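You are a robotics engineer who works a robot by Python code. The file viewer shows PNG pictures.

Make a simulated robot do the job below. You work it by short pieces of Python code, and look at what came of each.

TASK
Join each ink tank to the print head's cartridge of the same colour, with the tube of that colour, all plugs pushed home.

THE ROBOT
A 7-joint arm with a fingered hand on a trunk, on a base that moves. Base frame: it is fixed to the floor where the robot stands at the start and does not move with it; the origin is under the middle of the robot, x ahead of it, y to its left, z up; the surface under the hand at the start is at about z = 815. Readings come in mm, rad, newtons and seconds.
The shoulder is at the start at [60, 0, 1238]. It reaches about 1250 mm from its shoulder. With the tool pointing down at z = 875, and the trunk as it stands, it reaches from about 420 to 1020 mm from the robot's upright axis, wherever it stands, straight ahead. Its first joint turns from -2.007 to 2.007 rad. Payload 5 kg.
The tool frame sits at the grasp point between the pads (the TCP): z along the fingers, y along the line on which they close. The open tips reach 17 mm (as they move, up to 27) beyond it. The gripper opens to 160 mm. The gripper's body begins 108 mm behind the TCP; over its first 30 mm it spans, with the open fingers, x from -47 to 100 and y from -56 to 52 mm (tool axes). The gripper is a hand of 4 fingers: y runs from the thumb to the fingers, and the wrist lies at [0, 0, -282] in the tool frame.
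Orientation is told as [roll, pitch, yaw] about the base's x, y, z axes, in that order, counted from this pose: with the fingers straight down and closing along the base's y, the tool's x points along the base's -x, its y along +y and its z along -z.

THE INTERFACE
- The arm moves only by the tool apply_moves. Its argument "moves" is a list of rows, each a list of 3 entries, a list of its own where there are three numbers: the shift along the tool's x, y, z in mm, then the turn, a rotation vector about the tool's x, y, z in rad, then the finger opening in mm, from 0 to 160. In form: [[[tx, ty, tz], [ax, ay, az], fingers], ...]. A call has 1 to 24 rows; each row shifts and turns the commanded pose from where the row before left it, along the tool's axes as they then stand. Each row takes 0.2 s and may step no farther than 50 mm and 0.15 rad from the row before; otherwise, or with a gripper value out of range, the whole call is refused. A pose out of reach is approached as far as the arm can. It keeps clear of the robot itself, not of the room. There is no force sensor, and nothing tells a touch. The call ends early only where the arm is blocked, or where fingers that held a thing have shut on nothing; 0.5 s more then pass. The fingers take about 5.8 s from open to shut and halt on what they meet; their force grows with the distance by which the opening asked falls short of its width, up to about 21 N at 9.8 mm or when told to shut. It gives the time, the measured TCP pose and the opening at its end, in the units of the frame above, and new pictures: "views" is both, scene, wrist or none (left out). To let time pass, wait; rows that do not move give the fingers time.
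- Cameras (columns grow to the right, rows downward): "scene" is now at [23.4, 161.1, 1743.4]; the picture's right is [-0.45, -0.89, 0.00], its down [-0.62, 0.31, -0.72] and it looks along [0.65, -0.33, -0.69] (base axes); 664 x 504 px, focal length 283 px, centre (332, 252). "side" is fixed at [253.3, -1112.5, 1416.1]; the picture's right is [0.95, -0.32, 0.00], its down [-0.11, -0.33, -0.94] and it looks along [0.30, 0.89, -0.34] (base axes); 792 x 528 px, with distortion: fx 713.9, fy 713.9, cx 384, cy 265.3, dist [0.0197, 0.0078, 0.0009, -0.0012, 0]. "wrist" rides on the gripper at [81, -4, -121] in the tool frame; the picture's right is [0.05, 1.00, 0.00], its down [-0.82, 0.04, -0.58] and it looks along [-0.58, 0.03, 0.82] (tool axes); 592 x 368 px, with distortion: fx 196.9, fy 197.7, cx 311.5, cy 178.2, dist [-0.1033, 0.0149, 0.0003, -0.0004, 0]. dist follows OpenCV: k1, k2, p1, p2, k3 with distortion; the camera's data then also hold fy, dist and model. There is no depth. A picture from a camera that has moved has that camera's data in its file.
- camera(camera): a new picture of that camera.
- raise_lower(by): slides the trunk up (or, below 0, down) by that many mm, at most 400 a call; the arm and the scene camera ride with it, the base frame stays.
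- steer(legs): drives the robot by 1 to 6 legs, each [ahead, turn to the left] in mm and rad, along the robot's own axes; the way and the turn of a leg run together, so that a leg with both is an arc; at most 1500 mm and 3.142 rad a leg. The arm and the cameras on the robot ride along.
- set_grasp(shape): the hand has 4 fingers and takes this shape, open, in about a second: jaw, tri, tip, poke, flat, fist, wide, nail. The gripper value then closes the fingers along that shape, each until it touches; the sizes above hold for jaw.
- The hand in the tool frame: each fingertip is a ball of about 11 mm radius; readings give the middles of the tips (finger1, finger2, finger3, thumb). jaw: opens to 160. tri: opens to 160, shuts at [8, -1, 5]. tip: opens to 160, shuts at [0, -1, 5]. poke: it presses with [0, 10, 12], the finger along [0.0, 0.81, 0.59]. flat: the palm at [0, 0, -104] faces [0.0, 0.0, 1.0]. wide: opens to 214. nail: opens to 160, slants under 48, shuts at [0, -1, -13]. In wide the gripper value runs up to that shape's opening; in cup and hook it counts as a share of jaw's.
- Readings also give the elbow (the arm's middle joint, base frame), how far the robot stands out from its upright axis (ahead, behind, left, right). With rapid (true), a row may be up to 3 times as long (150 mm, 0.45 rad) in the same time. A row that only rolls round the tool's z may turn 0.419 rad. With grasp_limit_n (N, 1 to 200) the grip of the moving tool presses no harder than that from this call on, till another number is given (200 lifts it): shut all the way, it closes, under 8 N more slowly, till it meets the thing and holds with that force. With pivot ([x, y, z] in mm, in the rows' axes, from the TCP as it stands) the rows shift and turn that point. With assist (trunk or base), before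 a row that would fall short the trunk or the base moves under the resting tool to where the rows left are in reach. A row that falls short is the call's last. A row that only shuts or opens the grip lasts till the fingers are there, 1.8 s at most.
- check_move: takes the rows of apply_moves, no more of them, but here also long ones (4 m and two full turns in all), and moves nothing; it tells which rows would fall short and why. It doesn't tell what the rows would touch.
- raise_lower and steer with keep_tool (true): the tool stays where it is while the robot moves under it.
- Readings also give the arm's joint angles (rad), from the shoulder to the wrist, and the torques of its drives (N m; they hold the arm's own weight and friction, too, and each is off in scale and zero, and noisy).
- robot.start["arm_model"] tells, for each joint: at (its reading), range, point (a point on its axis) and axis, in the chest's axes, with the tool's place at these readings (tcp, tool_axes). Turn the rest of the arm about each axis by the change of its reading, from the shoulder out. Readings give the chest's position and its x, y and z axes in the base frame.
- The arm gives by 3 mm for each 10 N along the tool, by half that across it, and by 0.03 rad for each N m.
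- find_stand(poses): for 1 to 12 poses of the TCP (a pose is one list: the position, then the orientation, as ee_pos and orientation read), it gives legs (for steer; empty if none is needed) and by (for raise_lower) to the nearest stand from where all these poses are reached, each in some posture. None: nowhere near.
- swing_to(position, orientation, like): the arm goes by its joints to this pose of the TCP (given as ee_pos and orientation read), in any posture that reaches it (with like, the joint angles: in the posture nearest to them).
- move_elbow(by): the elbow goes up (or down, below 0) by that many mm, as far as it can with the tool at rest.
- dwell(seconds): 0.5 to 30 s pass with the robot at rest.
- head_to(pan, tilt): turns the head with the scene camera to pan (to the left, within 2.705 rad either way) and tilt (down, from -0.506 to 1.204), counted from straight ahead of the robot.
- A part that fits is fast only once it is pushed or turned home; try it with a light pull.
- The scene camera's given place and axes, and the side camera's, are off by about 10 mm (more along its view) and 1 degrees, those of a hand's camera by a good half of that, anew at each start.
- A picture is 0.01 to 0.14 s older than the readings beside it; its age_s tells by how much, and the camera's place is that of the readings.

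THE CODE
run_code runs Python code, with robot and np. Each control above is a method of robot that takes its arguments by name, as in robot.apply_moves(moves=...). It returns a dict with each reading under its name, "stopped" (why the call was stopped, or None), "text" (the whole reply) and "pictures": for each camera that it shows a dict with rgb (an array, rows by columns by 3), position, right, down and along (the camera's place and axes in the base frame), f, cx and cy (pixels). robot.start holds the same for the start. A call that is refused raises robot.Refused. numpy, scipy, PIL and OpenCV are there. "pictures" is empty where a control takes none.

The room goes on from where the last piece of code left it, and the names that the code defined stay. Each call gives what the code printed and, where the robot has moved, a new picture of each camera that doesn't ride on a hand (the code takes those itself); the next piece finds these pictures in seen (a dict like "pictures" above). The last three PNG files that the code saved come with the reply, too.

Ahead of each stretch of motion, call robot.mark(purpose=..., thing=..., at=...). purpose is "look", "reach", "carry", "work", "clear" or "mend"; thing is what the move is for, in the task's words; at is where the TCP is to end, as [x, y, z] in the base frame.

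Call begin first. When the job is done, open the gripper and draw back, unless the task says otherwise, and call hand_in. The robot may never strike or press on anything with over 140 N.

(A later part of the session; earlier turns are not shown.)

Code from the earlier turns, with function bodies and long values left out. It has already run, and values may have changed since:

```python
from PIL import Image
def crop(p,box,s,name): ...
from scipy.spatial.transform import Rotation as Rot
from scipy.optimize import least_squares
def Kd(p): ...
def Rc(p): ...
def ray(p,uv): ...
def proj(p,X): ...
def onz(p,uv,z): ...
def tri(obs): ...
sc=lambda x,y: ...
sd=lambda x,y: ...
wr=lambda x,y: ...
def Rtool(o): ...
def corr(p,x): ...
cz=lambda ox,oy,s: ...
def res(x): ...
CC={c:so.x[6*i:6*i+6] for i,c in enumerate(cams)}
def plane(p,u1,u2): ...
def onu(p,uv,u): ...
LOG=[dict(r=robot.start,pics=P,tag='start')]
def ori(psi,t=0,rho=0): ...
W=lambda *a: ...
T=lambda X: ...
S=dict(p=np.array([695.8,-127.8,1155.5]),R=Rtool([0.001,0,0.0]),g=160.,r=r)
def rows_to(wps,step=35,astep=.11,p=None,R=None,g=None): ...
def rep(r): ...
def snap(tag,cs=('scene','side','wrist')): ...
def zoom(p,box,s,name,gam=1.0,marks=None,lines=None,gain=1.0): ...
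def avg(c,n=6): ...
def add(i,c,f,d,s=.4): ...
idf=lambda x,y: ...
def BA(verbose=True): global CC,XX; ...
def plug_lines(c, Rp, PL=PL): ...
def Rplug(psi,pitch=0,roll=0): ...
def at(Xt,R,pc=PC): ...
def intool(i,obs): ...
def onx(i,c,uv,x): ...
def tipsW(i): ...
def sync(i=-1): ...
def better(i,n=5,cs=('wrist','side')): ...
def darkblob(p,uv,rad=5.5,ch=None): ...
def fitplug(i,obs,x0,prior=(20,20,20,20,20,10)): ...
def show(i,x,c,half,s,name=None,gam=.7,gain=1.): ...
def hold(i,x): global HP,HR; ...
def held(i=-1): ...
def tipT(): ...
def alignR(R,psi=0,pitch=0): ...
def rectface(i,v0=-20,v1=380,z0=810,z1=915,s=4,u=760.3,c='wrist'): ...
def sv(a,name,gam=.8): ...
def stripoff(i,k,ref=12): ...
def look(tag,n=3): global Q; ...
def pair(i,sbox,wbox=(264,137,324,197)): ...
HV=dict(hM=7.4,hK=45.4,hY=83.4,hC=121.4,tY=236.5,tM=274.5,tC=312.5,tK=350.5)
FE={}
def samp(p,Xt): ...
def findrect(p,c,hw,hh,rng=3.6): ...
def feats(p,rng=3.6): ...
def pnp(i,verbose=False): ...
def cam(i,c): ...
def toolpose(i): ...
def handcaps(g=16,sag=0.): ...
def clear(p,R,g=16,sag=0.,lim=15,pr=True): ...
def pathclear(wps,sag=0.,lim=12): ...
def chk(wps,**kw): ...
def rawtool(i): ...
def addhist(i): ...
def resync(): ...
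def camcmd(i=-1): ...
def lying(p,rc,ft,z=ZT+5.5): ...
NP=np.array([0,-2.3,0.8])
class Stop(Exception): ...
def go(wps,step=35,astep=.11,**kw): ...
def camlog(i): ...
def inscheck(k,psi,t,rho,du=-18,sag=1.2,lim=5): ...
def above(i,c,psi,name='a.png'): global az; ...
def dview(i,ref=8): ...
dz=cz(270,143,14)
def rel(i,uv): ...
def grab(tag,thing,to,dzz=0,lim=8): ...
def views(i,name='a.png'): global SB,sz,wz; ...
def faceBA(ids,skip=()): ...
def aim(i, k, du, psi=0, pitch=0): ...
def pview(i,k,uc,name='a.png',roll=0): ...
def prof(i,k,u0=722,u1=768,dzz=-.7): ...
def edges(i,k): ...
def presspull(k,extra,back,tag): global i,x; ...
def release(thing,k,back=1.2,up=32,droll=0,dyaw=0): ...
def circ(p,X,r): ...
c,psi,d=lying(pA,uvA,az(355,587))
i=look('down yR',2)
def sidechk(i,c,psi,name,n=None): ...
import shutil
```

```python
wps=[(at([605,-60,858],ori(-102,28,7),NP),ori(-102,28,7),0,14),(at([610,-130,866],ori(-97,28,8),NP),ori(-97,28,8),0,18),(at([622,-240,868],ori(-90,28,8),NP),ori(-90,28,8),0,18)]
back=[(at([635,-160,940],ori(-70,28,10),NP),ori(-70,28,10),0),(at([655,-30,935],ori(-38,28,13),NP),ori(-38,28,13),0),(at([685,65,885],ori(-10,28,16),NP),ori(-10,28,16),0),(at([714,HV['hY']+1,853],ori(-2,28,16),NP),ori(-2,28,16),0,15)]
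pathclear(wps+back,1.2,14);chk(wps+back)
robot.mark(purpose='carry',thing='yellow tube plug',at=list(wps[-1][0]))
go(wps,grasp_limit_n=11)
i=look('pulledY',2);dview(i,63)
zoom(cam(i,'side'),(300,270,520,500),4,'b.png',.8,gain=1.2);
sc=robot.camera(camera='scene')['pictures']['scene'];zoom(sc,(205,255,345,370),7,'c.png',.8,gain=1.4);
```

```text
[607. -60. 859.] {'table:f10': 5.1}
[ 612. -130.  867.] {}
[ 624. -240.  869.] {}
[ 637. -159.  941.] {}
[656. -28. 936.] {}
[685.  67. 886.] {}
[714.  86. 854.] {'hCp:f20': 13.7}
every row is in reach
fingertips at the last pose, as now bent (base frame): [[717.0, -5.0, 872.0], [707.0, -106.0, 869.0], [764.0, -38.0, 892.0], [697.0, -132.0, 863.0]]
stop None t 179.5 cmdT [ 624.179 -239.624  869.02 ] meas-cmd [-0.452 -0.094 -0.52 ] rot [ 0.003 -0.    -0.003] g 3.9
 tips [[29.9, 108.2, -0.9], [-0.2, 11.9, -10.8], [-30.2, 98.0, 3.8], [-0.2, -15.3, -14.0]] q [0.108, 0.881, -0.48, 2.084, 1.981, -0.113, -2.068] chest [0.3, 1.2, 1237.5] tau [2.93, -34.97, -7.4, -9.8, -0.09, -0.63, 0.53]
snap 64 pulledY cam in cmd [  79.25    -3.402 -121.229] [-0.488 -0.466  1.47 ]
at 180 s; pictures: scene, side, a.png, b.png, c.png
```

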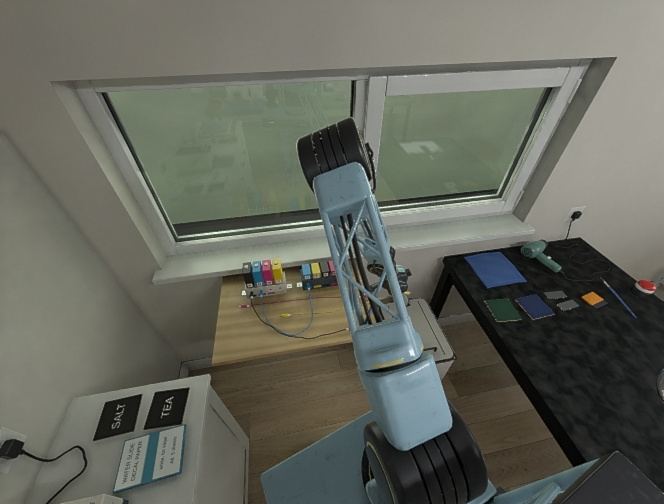

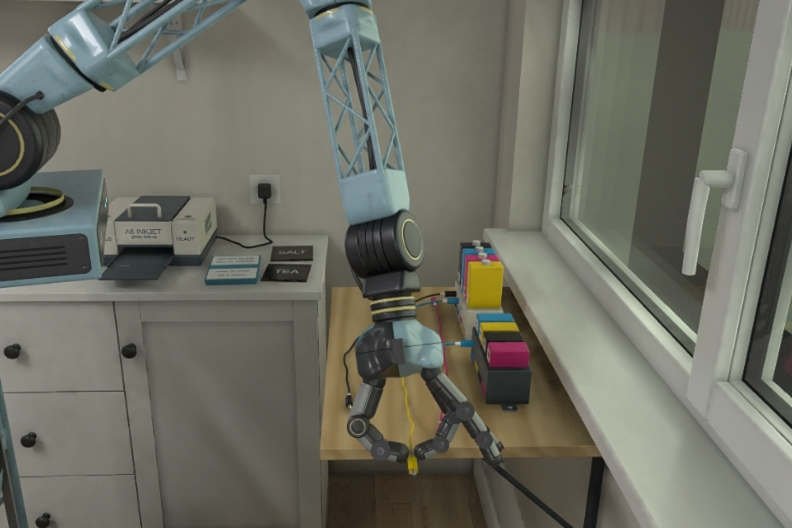

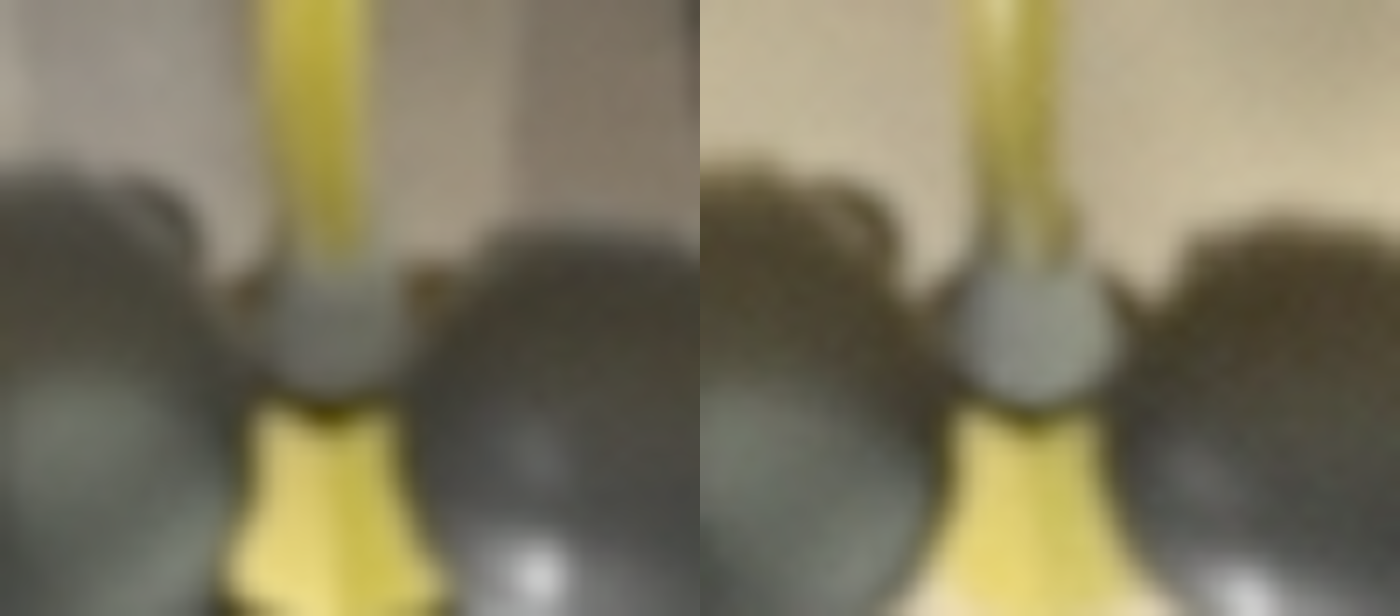

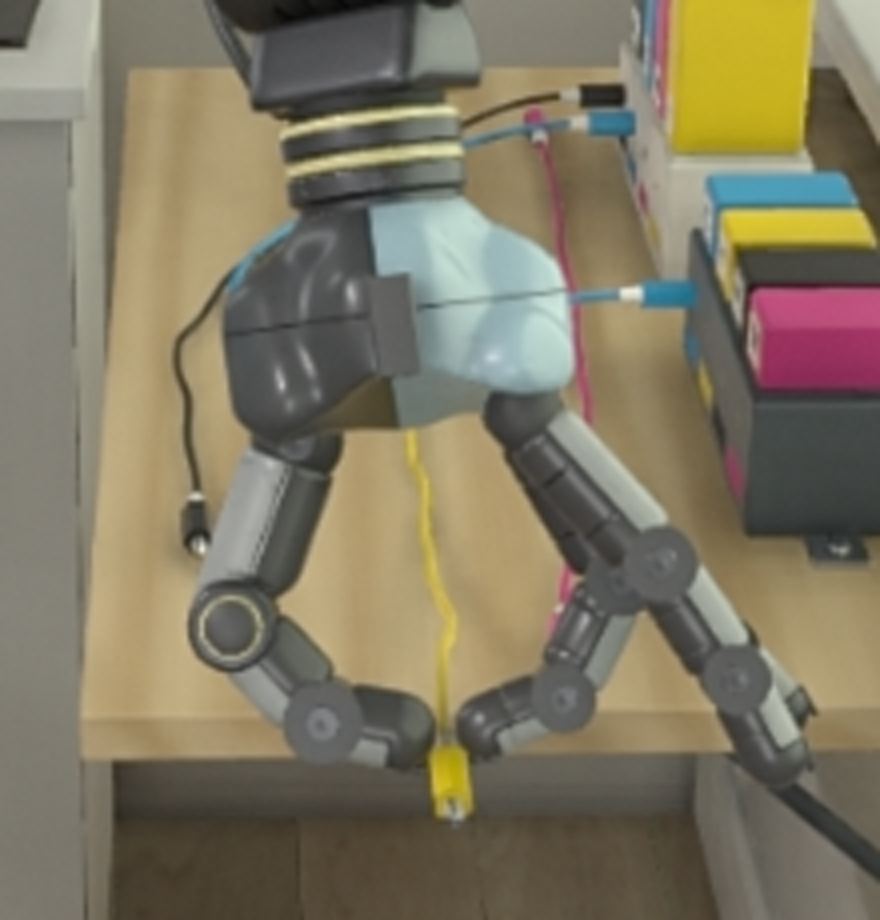

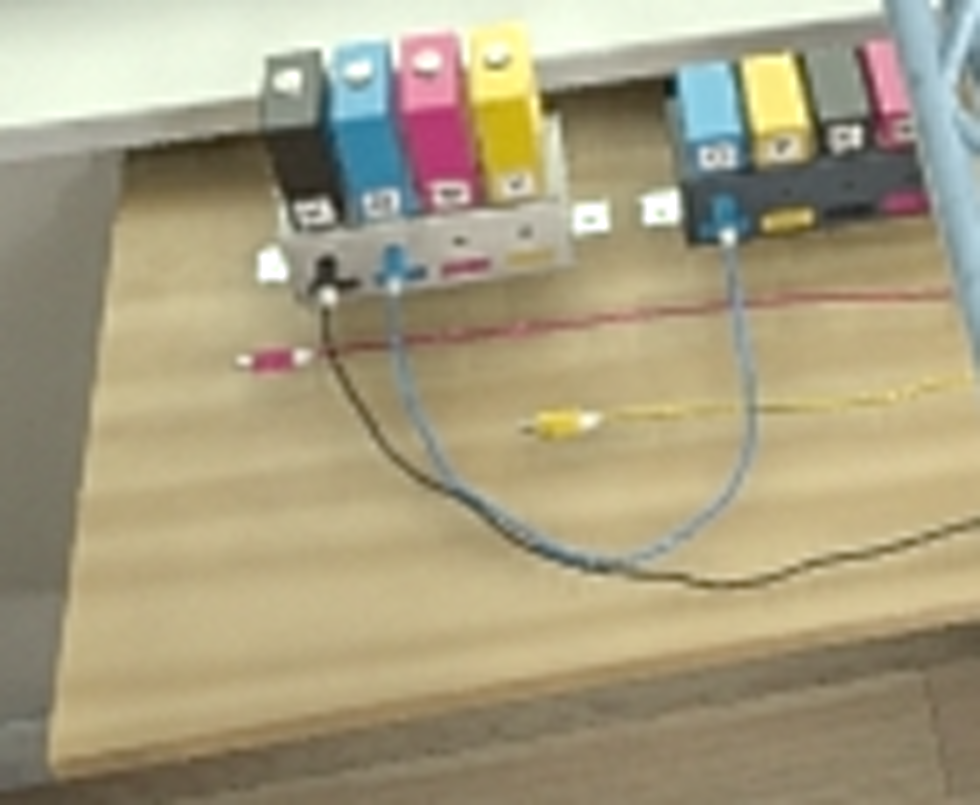

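```python
pc_=corr(sc,CC['scene']) if 'scene' in CC else sc
f_=cz(205,255,7)
for nm,xy in (('yL',(558,424)),('mL',(272,360)),('cy',(600,563))): print(nm,T(onz(pc_,f_(*xy),821)))
back=[(at([632,-165,935],ori(-72,28,10),NP),ori(-72,28,10),0,26),(at([650,-35,935],ori(-40,28,13),NP),ori(-40,28,13),0,28),(at([682,62,885],ori(-10,28,16),NP),ori(-10,28,16),0,24),(at([714,HV['hY']+1,853],ori(-2,28,16),NP),ori(-2,28,16),0,13)]
pathclear(back,1.2,14)
robot.mark(purpose='carry',thing='yellow tube plug',at=list(back[-1][0]))
go(back,grasp_limit_n=11)
i=look('preYH',5);addhist(i);resync();pnp(i,True);views(i)
zoom(cam(i,'side'),(300,270,520,460),5,'b.png',.8,gain=1.2);
```

```text
yL [646.42  228.391 821.   ]
mL [720.876 386.806 821.   ]
cy [555.366 211.981 821.   ]
[ 634. -164.  936.] {}
[651. -33. 936.] {}
[682.  64. 886.] {}
[714.  86. 854.] {'hCp:f20': 13.7}
stop None t 183.8 cmdT [713.695  85.628 854.313] meas-cmd [ 1.432 -0.001  0.687] rot [0.004 0.001 0.002] g 3.8
 tips [[29.9, 108.2, -0.9], [-0.2, 11.9, -10.8], [-30.2, 98.0, 3.8], [-0.2, -15.3, -14.0]] q [-0.66, 1.445, -1.166, 2.133, 2.269, 1.264, -2.868] chest [1.0, 0.4, 1234.6] tau [3.08, -34.47, -15.96, -2.74, 0.86, 0.43, 0.21]
snap 65 preYH cam in cmd [  79.553   -5.059 -120.628] [-0.493 -0.46   1.468]
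resync [0.108 0.013 0.024] [0. 0. 0.] rms 0.82
Traceback (most recent call last):
  File "code99", line 8, in <module>
    i=look('preYH',5);addhist(i);resync();pnp(i,True);views(i)
                                          ~~~^^^^^^^^
  File "code29", line 8, in pnp
    so=least_squares(lambda x:np.r_[((proj(corr(p0,x),Xs)-U)/.15).ravel(),x[:3]/1.5,x[3:]/.005],np.zeros(6),x_scale='jac',loss='soft_l1',f_scale=2)
  File "code29", line 8, in <lambda>
    so=least_squares(lambda x:np.r_[((proj(corr(p0,x),Xs)-U)/.15).ravel(),x[:3]/1.5,x[3:]/.005],np.zeros(6),x_scale='jac',loss='soft_l1',f_scale=2)
                                      ~~~~^^^^^^^^^^^^^^^
  File "code2", line 18, in proj
    Xc=(X-np.array(p['position']))@Rc(p)
        ~^~~~~~~~~~~~~~~~~~~~~~~~
ValueError: operands could not be broadcast together with shapes (1,0) (3,)
at 184 s; pictures: scene, side
```

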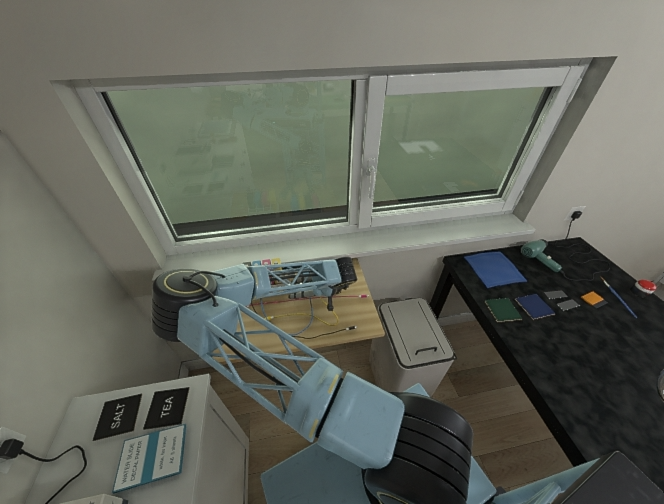

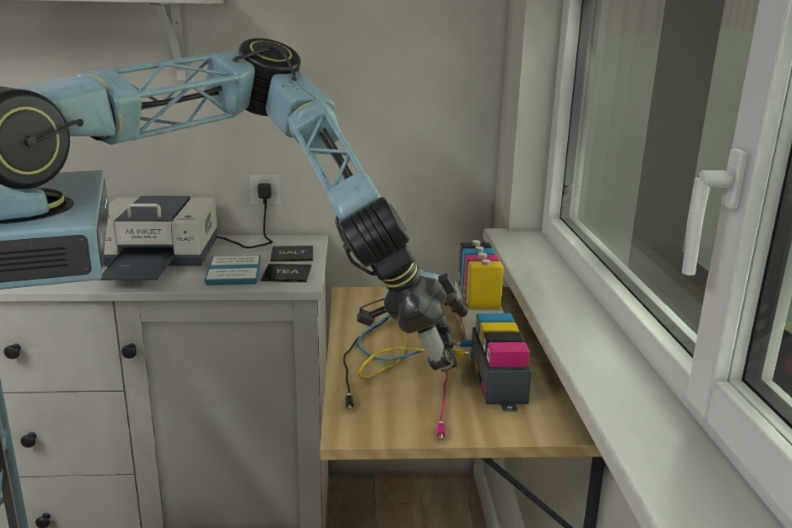

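```python
print(FE)
zoom(LOG[i]['pics']['wrist'],(0,0,592,368),2,'a.png',.8,gain=1.2,marks=proj(cam(i,'wrist'),np.array([W(FE[k][0]) for k in FE])))
zoom(cam(i,'side'),(300,270,520,460),5,'b.png',.8,gain=1.2);
```

```text
{'shM': (array([760.1  ,   6.762, 831.958]), 15.1, 6.25), 'lhM': (array([763.737,   6.712, 892.961]), 9.4, 9.4), 'shK': (array([760.1  ,  44.762, 831.958]), 15.1, 6.25), 'lhK': (array([763.737,  44.712, 892.961]), 9.4, 9.4), 'shY': (array([760.1  ,  82.762, 831.958]), 15.1, 6.25), 'lhY': (array([763.737,  82.712, 892.961]), 9.4, 9.4), 'shC': (array([760.1  , 120.762, 831.958]), 15.1, 6.25), 'lhC': (array([763.737, 120.712, 892.961]), 9.4, 9.4), 'stY': (array([760.1 , 236.65, 832.  ]), 14.7, 5.6), 'ltY': (array([763.976, 236.6  , 893.041]), 9.4, 9.4), 'stM': (array([760.1 , 274.65, 832.  ]), 14.7, 5.6), 'ltM': (array([763.976, 274.6  , 893.041]), 9.4, 9.4), 'stC': (array([760.1 , 312.65, 832.  ]), 14.7, 5.6), 'ltC': (array([763.976, 312.6  , 893.041]), 9.4, 9.4), 'stK': (array([760.1 , 350.65, 832.  ]), 14.7, 5.6), 'ltK': (array([763.976, 350.6  , 893.041]), 9.4, 9.4)}
at 184 s; pictures: a.png, b.png
```

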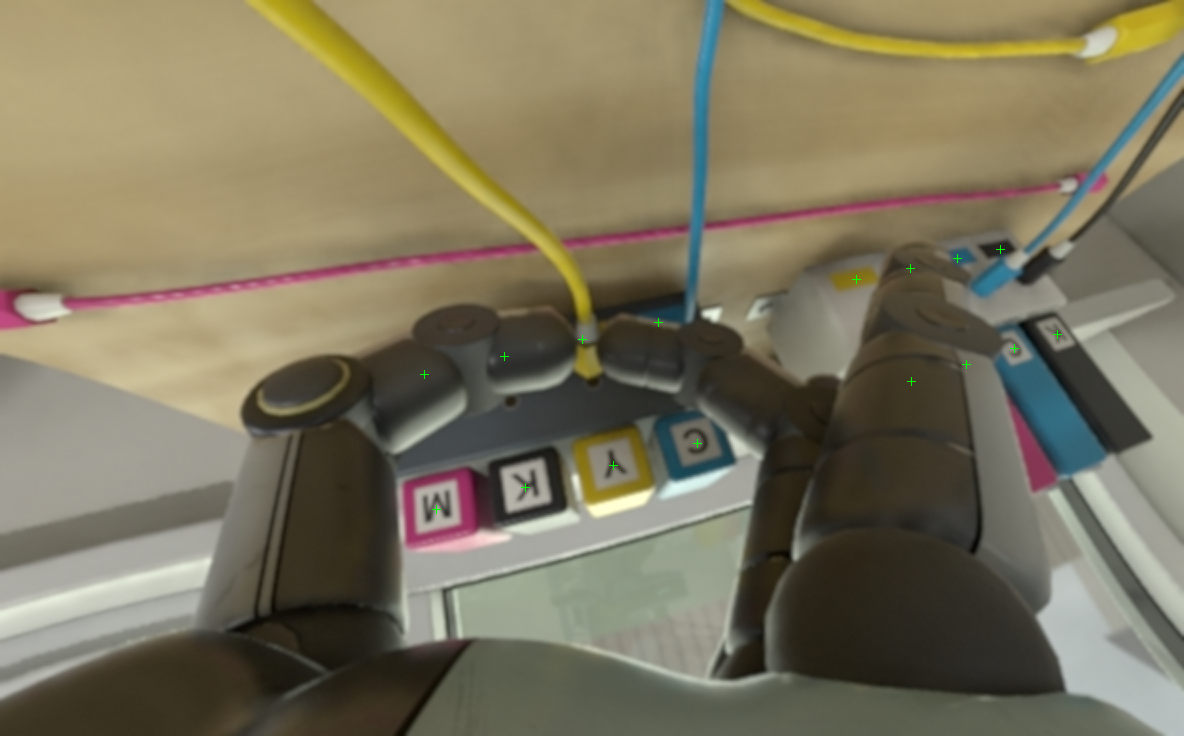

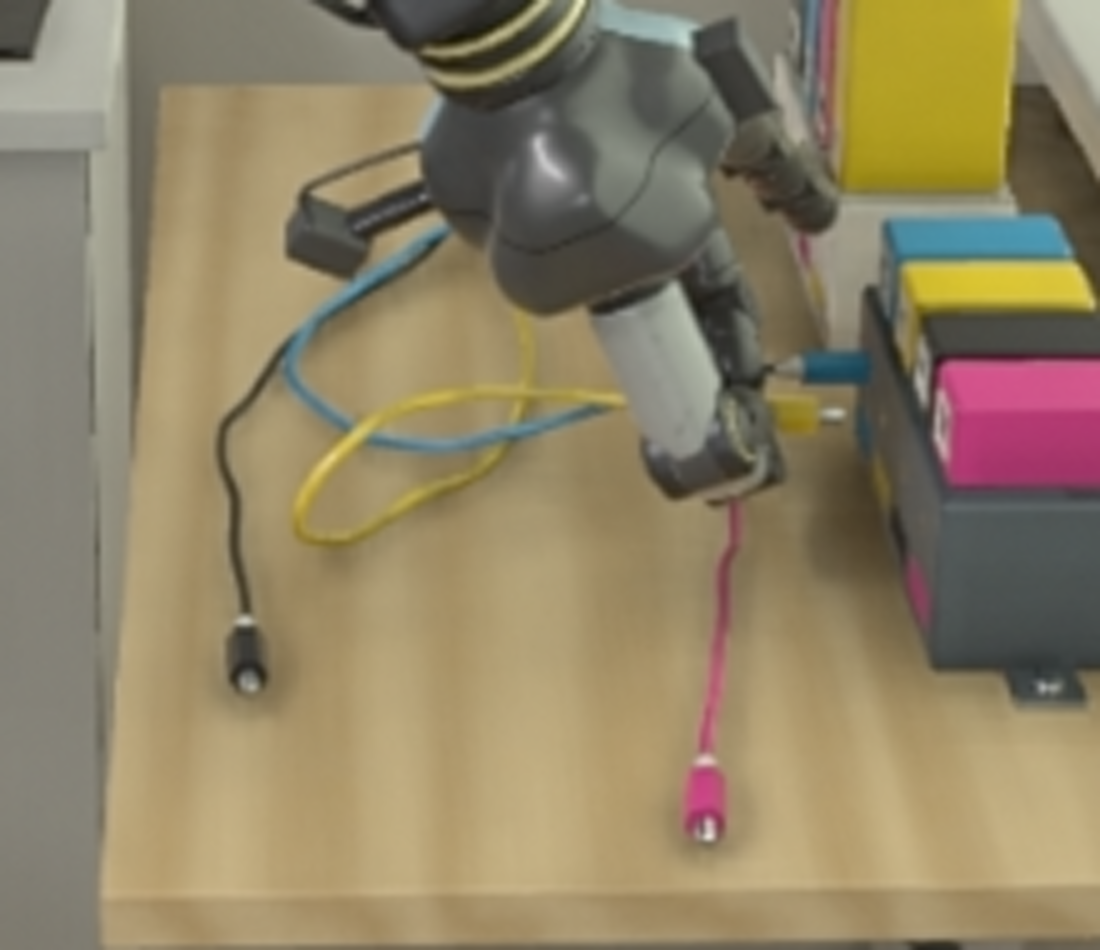

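```python
p0=cam(i,'wrist')
for rng in (5,3.6,2.5,2):
    F=feats(p0,rng);print(rng,{k:((F[k][1][0]-FE[k][0])[1:].round(1).tolist()) for k in F})
def pnp(i,verbose=False):
    p0=corr(LOG[i]['pics']['wrist'],CC['wrist']);p=p0
    for rngs in ((5,3.6,2.5,2),(2.5,2),(2.5,1.6)):
        F={}
        for rng in rngs: F.update(feats(p,rng))
        Xs=np.array([W(FE[k][0]) for k in F]);U=np.array([F[k][0] for k in F])
        so=least_squares(lambda x:np.r_[((proj(corr(p0,x),Xs)-U)/.15).ravel(),x[:3]/1.5,x[3:]/.005],np.zeros(6),x_scale='jac',loss='soft_l1',f_scale=2)
        p=corr(p0,so.x)
    LOG[i]['pnp']=so.x
    print('pnp',i,len(F),'rms px',(so.fun[:-6].std()*.15).round(2),'cam',T(p['position']),so.x)
    if verbose: print(dict(zip(F,(so.fun[:-6].reshape(-1,2)*.15).round(2).tolist())))
pnp(i,True);views(i)
```

```text
5 {}
3.6 {'lhK': [0.1, -1.3]}
2.5 {'lhM': [0.3, -1.2], 'lhK': [0.1, -1.2], 'lhY': [-0.3, -1.1], 'lhC': [-0.4, -1.1], 'ltK': [-0.9, -1.1]}
2 {'lhM': [0.3, -1.1], 'lhK': [0.1, -1.0], 'lhY': [-0.3, -0.9], 'lhC': [-0.4, -1.0], 'stC': [0.1, -0.8], 'ltK': [-0.8, -0.9]}
pnp 65 9 rms px 0.07 cam [592.763  76.145 925.742] [ 0.964  0.59  -1.429 -0.001 -0.002  0.   ]
{'lhM': [0.0, 0.05], 'lhK': [-0.07, 0.08], 'lhY': [0.03, -0.12], 'lhC': [0.03, -0.03], 'ltK': [0.07, -0.04], 'stY': [0.04, -0.02], 'stC': [-0.02, 0.09], 'ltC': [-0.18, 0.02], 'stK': [0.07, -0.02]}
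NP [714.274  83.731 854.31 ] cmd [714.108  83.613 853.024]
at 184 s; pictures: a.png
```

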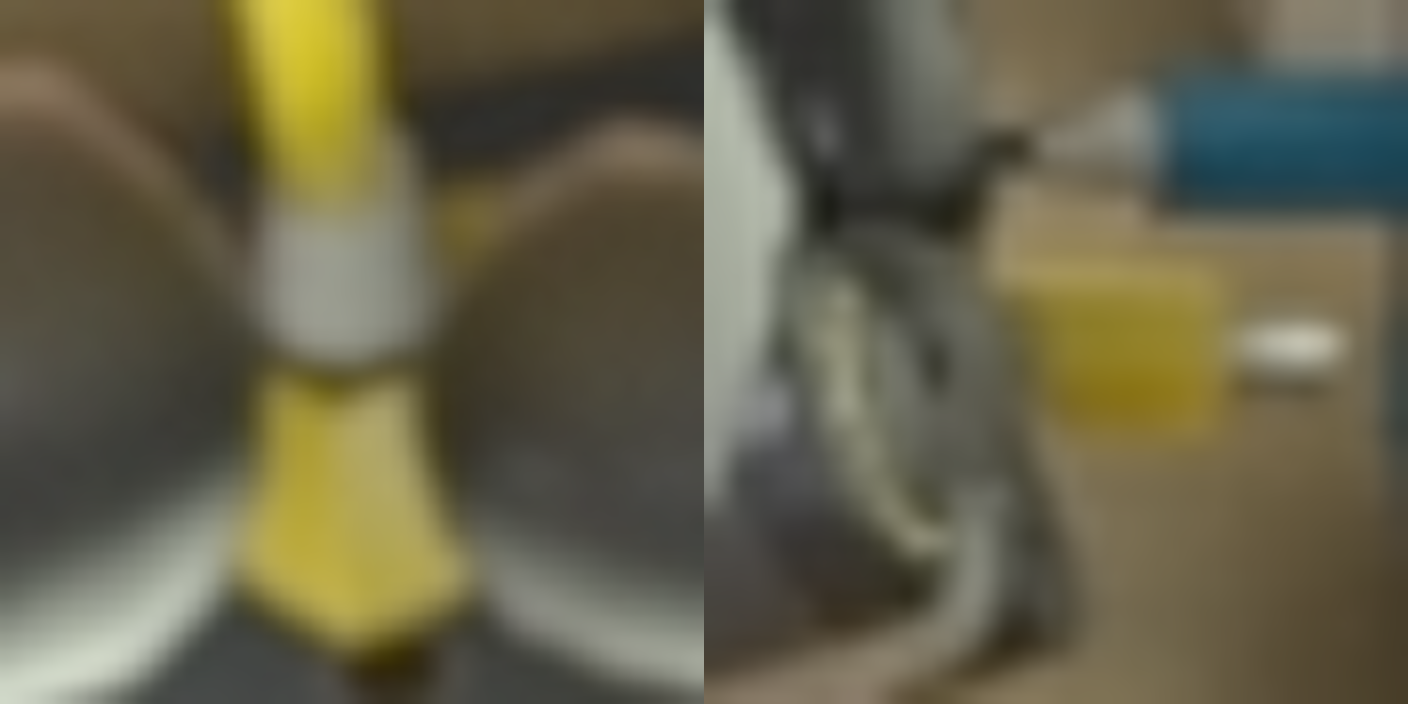

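```python
x=fitplug(i,[('wrist',(-12,0,6.4),wz(333,393),.3),('wrist','rc',wz(345,280),(.4,.8)),('wrist',(12,0,6.4),wz(350,666),(.4,.4)),('wrist',(12,-5.54,3.2),wz(230,592),.5),('wrist',(12,5.54,3.2),wz(479,595),.5),('wrist','col',wz(332,172),(.5,1)),('side','fc',np.array(sz(1225,350))-[0,.3],.3),('side','tip',np.array(sz(1345,351))-[0,.3],(.5,.3))],[724,83,856,0,0,15],prior=(20,20,20,20,20,6))
xs=x.copy();xs[5]+=30
Image.fromarray(np.hstack([show(i,xs,'wrist',22,16,gain=1.4),show(i,xs,'side',16,22,gain=1.2)])).save('a.png')
hold(i,x);p1,Ri=aim(i,'hY',-4);print(T(p1-S['p']),np.degrees(T(Rot.from_matrix(Ri@S['R'].T).as_rotvec())))
```

```text
plug [724.51   82.157 857.452  -3.192   3.329  14.316] tip [745.442  80.99  858.672] res [ 0.4  1.  -0.7 -0.6 -0.2 -2.   1.2  0.2 -2.1  0.3  0.3 -1.3  0.6 -0.7  0.  -1.4]
wrist (np.int64(271), np.int64(152), np.int64(315), np.int64(196)) 16
side (np.int64(440), np.int64(336), np.int64(472), np.int64(368)) 22
[10.518 -0.151 -1.081] [-0.     3.331  3.188]
at 184 s; pictures: a.png
```

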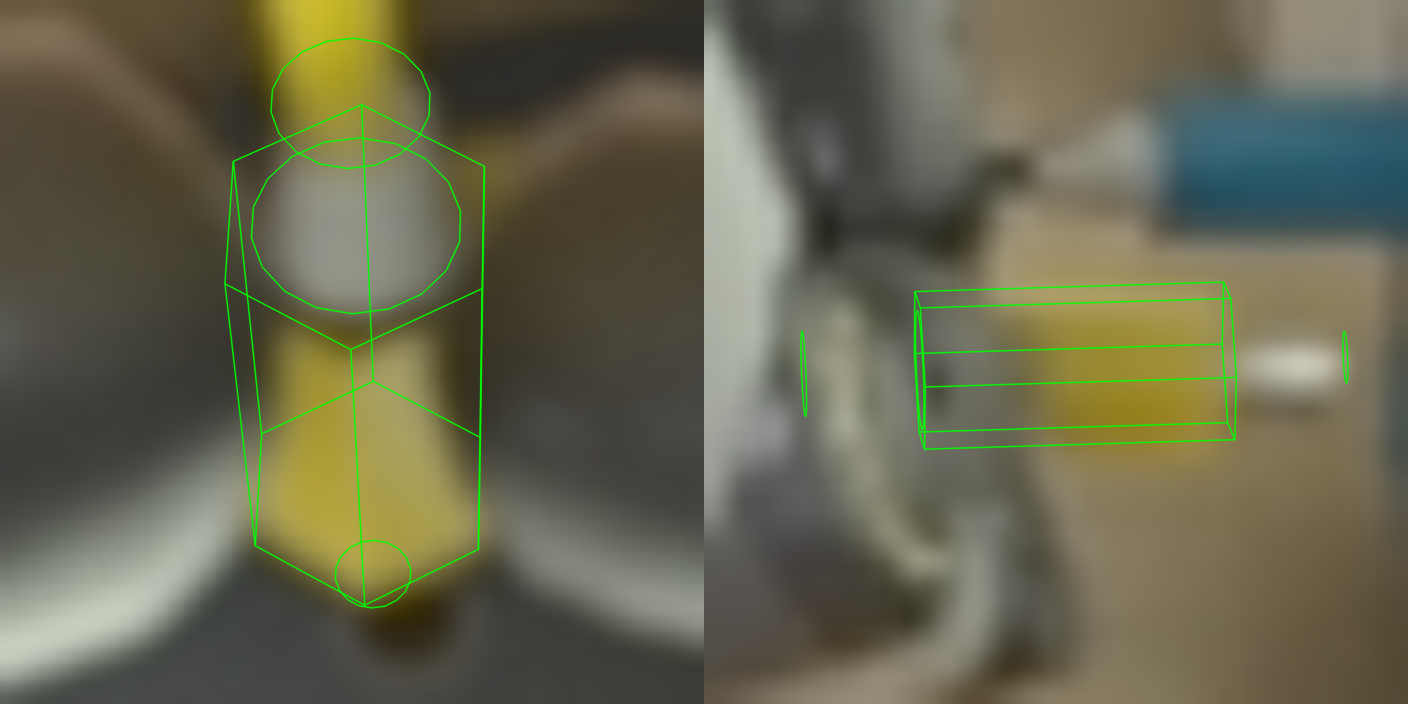

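```python
k='hY';p1,Ri=aim(i,k,-4,0,.4)
robot.mark(purpose='work',thing='yellow plug into print head cartridge Y',at=list(p1+W(14,0,0)))
wps=[(p1,Ri,0,4),(p1+W(8,0,0),Ri,0,2)];pathclear(wps+[(p1+W(18,0,0),Ri,0)],1.2,8)
go(wps,grasp_limit_n=11)
i=look('pushYH1',4);pnp(i);x=held(i);print(x,edges(i,k));pview(i,k,x[0],roll=x[5]+30)
```

```text
[724.  85. 853.] {'hCp:f20': 6.0}
[732.  85. 853.] {'hCp:f20': 3.2, 'hCp:f21': 6.5}
[742.  85. 853.] {'hCp:f20': 3.1, 'hCp:f21': 6.3}
stop None t 185.5 cmdT [732.33   85.489 853.034] meas-cmd [-2.079  0.03  -0.634] rot [ 0.002 -0.004  0.001] g 3.8
 tips [[29.9, 108.2, -0.9], [-0.5, 12.1, -12.2], [-30.2, 98.0, 3.8], [-0.2, -15.3, -14.0]] q [-0.618, 1.445, -1.182, 2.056, 2.18, 1.278, -2.85] chest [0.9, 0.5, 1234.6] tau [4.22, -35.41, -19.75, -6.08, 1.85, 0.29, 0.3]
snap 66 pushYH1 cam in cmd [  83.625   -5.714 -121.53 ] [-0.497 -0.468  1.466]
pnp 66 8 rms px 0.15 cam [611.584  69.429 928.734] [ 1.212 -0.3   -1.221 -0.012 -0.002 -0.002]
[740.487  81.794 856.016  -0.257   1.409  14.018] (np.float64(754.0), np.float64(730.0))
wrist (np.int64(272), np.int64(152), np.int64(316), np.int64(196)) 16
side (np.int64(450), np.int64(337), np.int64(482), np.int64(369)) 22
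at 186 s; pictures: scene, side, a.png
```

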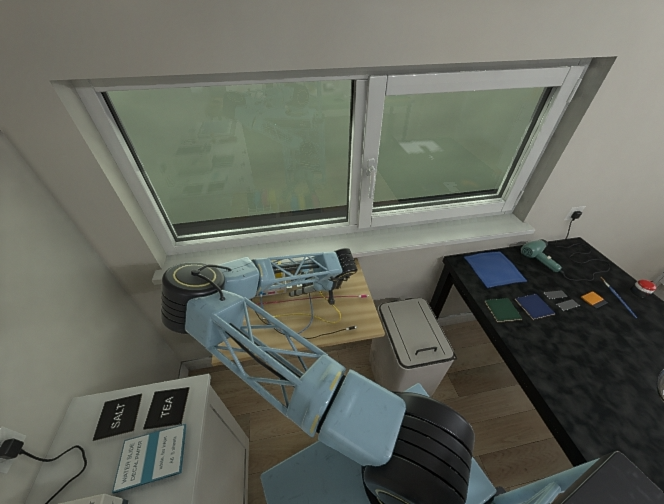

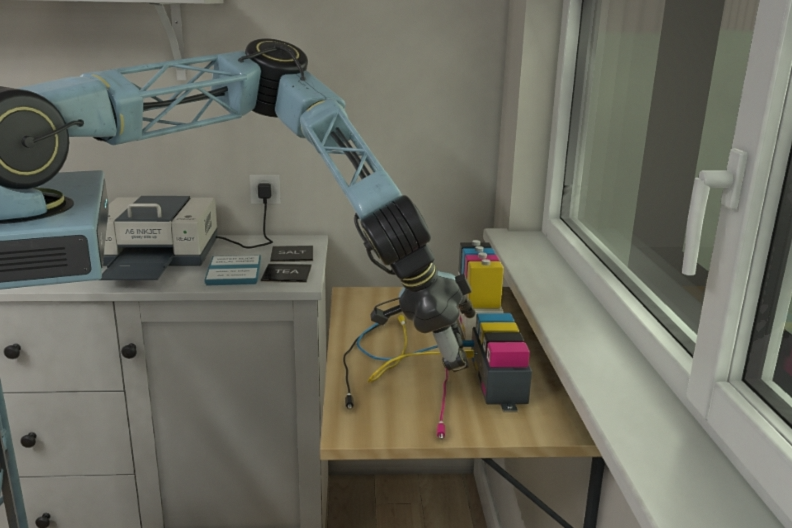

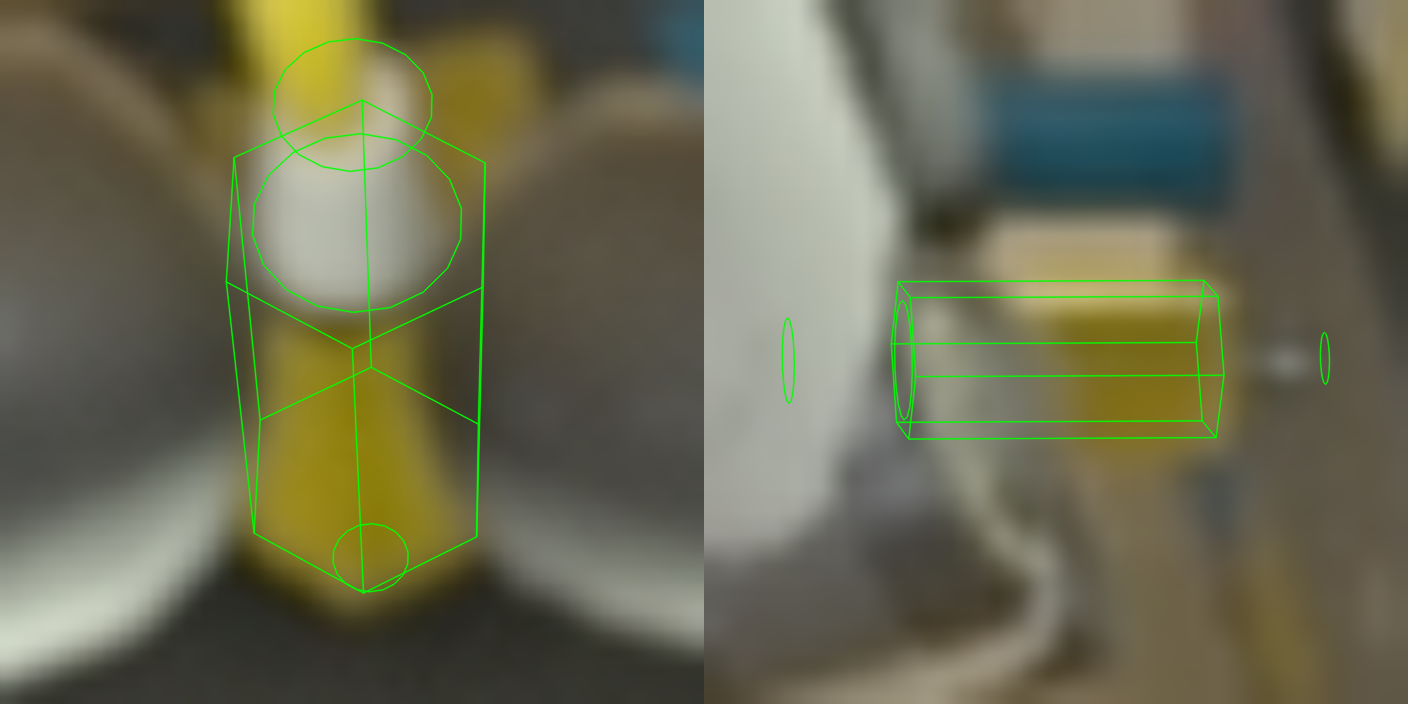

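```python
for j,kk in ((42,'tC'),(50,'hC'),(51,'hC'),(52,'hC'),(53,'hC'),(65,'hY'),(66,'hY')):
    l=LOG[j];tp,tR=toolpose(j);print(l['tag'],edges(j,kk),'pnp-cmd',T(tp-l['p']).round(1),'read-cmd',T(np.array(l['r']['ee_pos'])-l['p']).round(1),l['r']['joint torques'])
Q=better(i,8);pnp(i,True);views(i)
pview(51,'hC',742,'b.png')
```

```text
pushCT1 (np.float64(754.0), np.float64(738.8)) pnp-cmd [-1.4 -0.2  1.3] read-cmd [-2.1 -0.7  0. ] [4.25, -39.59, 3.67, -12.01, -0.44, -1.47, 0.22]
preCH (np.float64(760.2), np.float64(733.7)) pnp-cmd [-1.2  0.4  0.8] read-cmd [-3.   0.3 -0.4] [4.87, -36.36, 6.93, -7.22, -0.29, -1.32, 0.28]
pushCH1 (np.float64(753.9), np.float64(730.0)) pnp-cmd [-1.4 -0.4  1.5] read-cmd [-2.1 -0.1 -0.1] [3.67, -37.76, 7.86, -10.69, -0.12, -2.11, 0.12]
pushCH2 (np.float64(759.7), np.float64(738.0)) pnp-cmd [-5.1 -0.2  1.8] read-cmd [-5.5 -0.4  0.8] [5.39, -40.22, 9.89, -18.66, 0.25, -3.3, 0.32]
pullCH (np.float64(759.9), np.float64(737.9)) pnp-cmd [ 0.4 -0.2  2.1] read-cmd [ 0.1 -0.5  1. ] [5.76, -38.13, 7.72, -9.86, -0.34, -1.39, 0.33]
preYH (np.float64(756.8), np.float64(739.1)) pnp-cmd [0.3 0.1 1.3] read-cmd [ 1.4 -0.   0.7] [3.08, -34.47, -15.96, -2.74, 0.86, 0.43, 0.21]
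pushYH1 (np.float64(754.0), np.float64(730.0)) pnp-cmd [-2.6 -0.6  1.5] read-cmd [-2.1  0.  -0.6] [4.22, -35.41, -19.75, -6.08, 1.85, 0.29, 0.3]
pnp 66 8 rms px 0.17 cam [611.616  69.415 928.945] [ 1.25  -0.102 -1.292 -0.01  -0.002 -0.002]
{'lhM': [-0.08, 0.06], 'lhK': [0.34, -0.04], 'lhY': [-0.24, -0.03], 'stC': [-0.24, 0.08], 'stM': [0.38, -0.1], 'ltC': [0.05, -0.01], 'stK': [-0.13, 0.09], 'ltK': [0.06, -0.04]}
NP [730.015  82.838 853.27 ] cmd [732.68   83.479 851.705]
wrist (np.int64(273), np.int64(150), np.int64(317), np.int64(194)) 16
side (np.int64(447), np.int64(327), np.int64(479), np.int64(359)) 22
at 186 s; pictures: a.png, b.png
```

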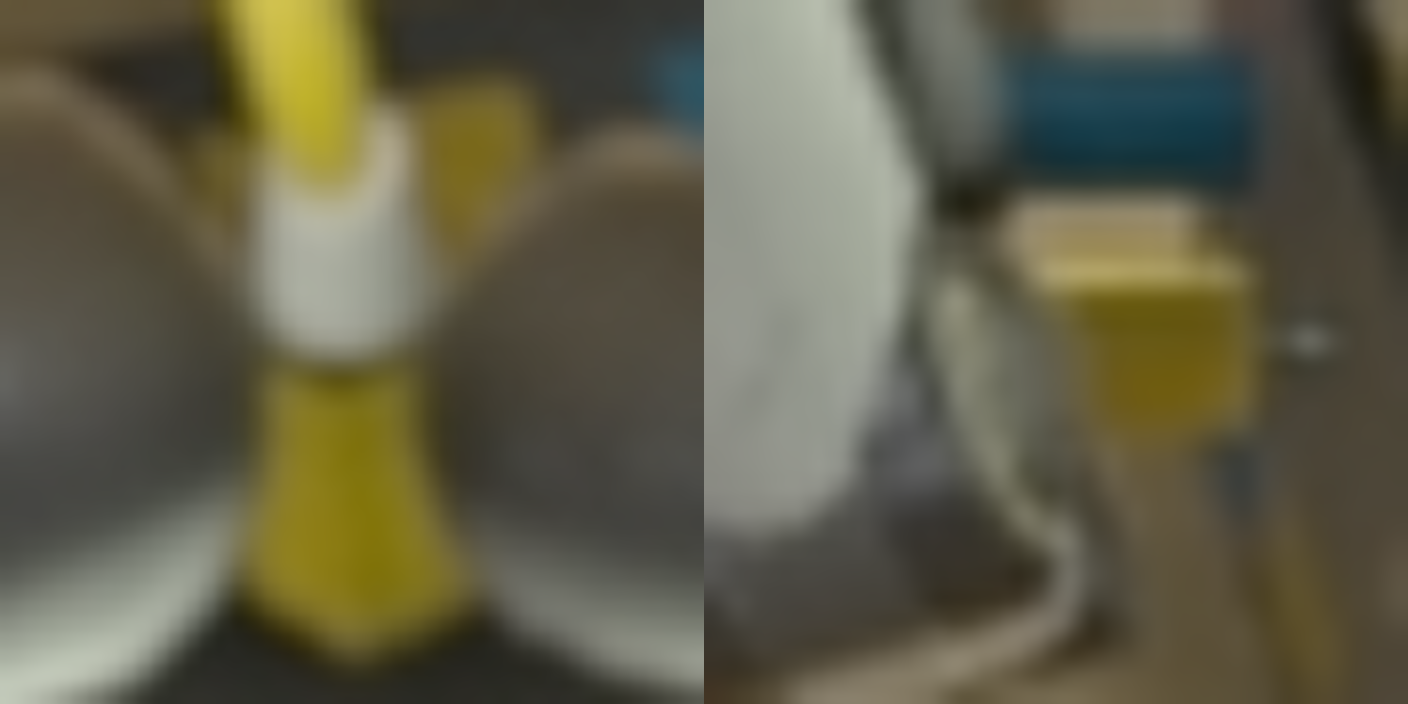

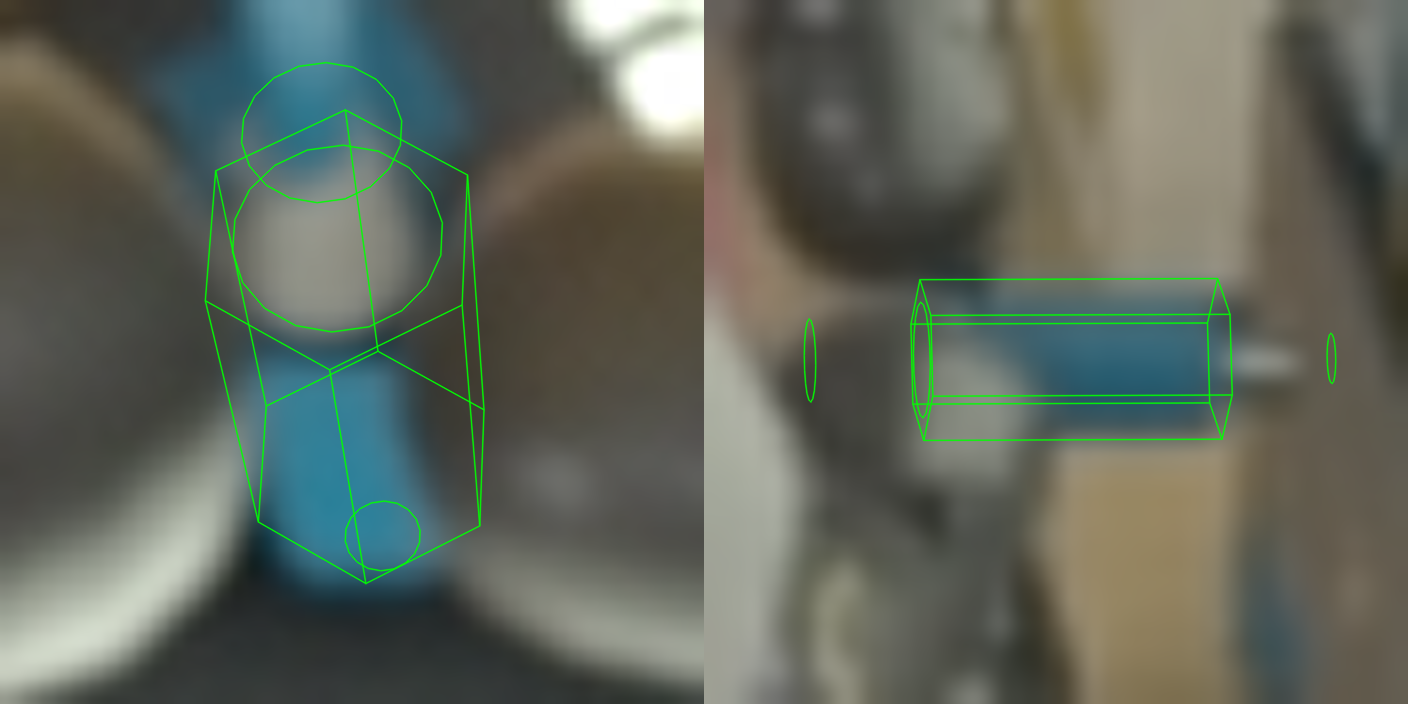

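```python
p=S['p'].copy()
go([(p+W(.5,.5,0),None,0,.3),(p+W(11.5,.6,-.2),None,0,2)],grasp_limit_n=200)
i=look('pushYH2',4);pnp(i);x=held(i);print(x,edges(i,k));pview(i,k,748.3,roll=x[5]+30)
```

```text
stop None t 187.8 cmdT [743.83   86.089 852.834] meas-cmd [-3.444  0.38  -0.134] rot [ 0.001 -0.004  0.004] g 3.1
 tips [[29.9, 108.2, -0.9], [0.3, 12.1, -11.5], [-29.9, 95.3, 3.6], [-0.2, -15.3, -14.0]] q [-0.609, 1.445, -1.182, 2.033, 2.169, 1.269, -2.836] chest [-0.0, -0.3, 1235.8] tau [3.72, -38.03, -19.6, -8.88, 3.06, -0.29, 0.14]
snap 67 pushYH2 cam in cmd [  84.424   -5.708 -123.735] [-0.495 -0.465  1.467]
pnp 67 8 rms px 0.13 cam [622.488  69.853 930.886] [ 1.62   0.81  -0.615  0.    -0.005 -0.001]
[750.265  82.328 856.223  -0.204   0.541  14.007] (np.float64(760.4), np.float64(734.9))
wrist (np.int64(271), np.int64(150), np.int64(315), np.int64(194)) 16
side (np.int64(454), np.int64(337), np.int64(486), np.int64(369)) 22
at 188 s; pictures: scene, side, a.png
```

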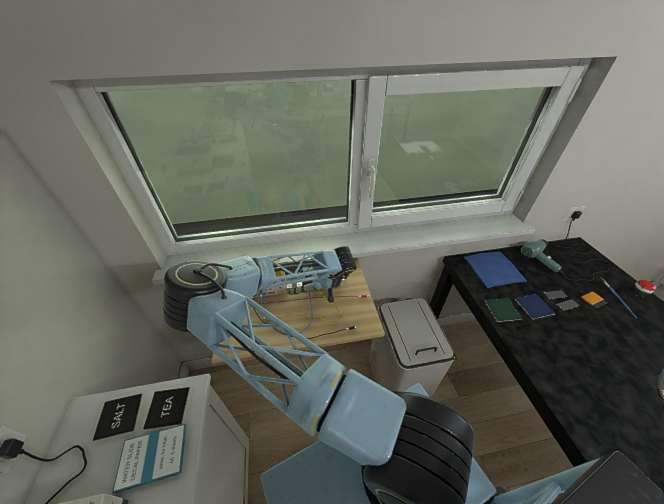

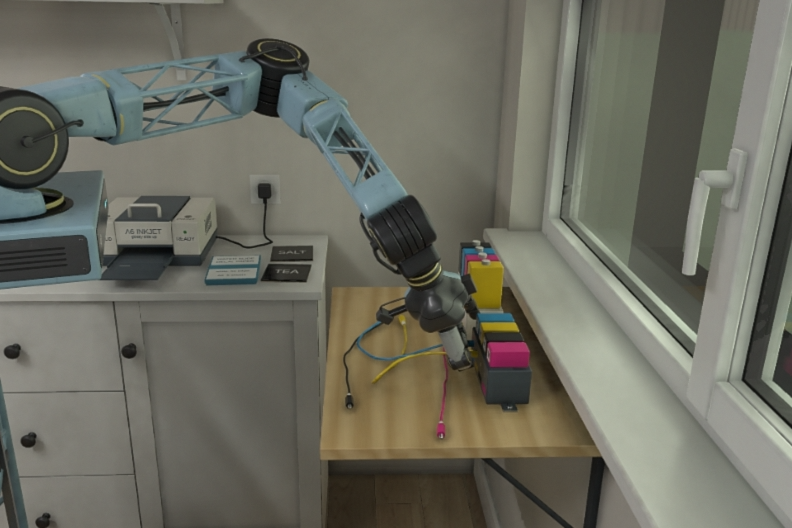

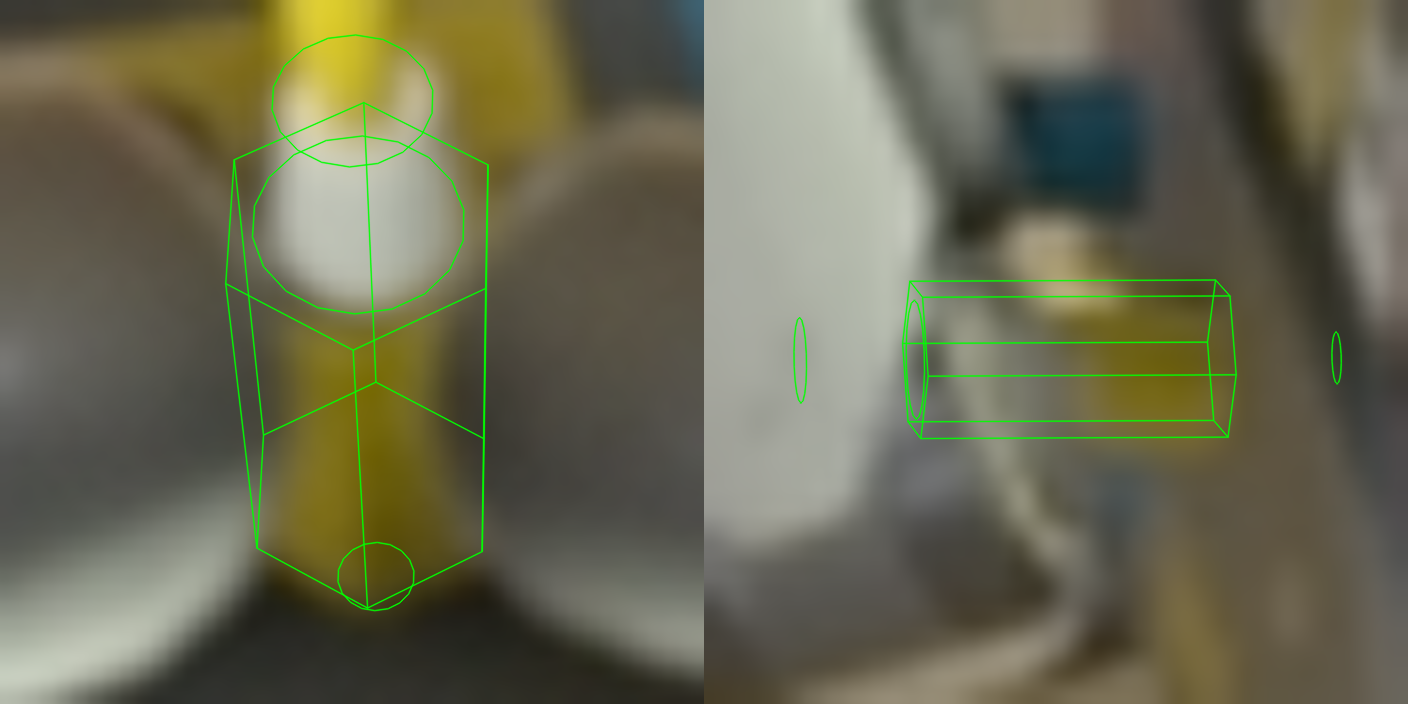

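```python
presspull('hY',1.5,5.8,'pullYH');tp,tR=toolpose(i);print(T(tp-S['p']))
clear(S['p']+W(1.2,0,0),S['R'],16,0)
```

```text
stop None t 189.4 cmdT [738.03   86.089 852.834] meas-cmd [2.204 0.544 0.166] rot [ 0.001 -0.007 -0.   ] g 1.8
 tips [[29.9, 108.2, -0.9], [0.3, 12.1, -11.5], [-29.9, 95.3, 3.6], [-0.3, -15.8, -12.7]] q [-0.611, 1.443, -1.182, 2.037, 2.173, 1.269, -2.841] chest [0.8, -0.1, 1235.1] tau [3.1, -34.15, -15.89, -1.7, -0.32, 0.98, 0.22]
snap 68 pullYH cam in cmd [  79.058   -4.66  -121.023] [-0.498 -0.468  1.467]
pnp 68 7 rms px 0.13 cam [622.547  69.634 930.567] [ 0.255  0.61  -0.751  0.    -0.002 -0.002]
[750.614  82.431 856.459  -0.105   0.781  14.084] moved 0.3492349488982427 (np.float64(759.1), np.float64(734.7))
wrist (np.int64(271), np.int64(150), np.int64(315), np.int64(194)) 16
side (np.int64(454), np.int64(337), np.int64(486), np.int64(369)) 22
[ 1.79  -0.638  2.268]
{'hCp:f20': 1.4, 'hCp:f21': 7.7, 'tanks:f30': 12.4, 'head:th0': 14.5}
at 189 s; pictures: scene, side, a.png
```

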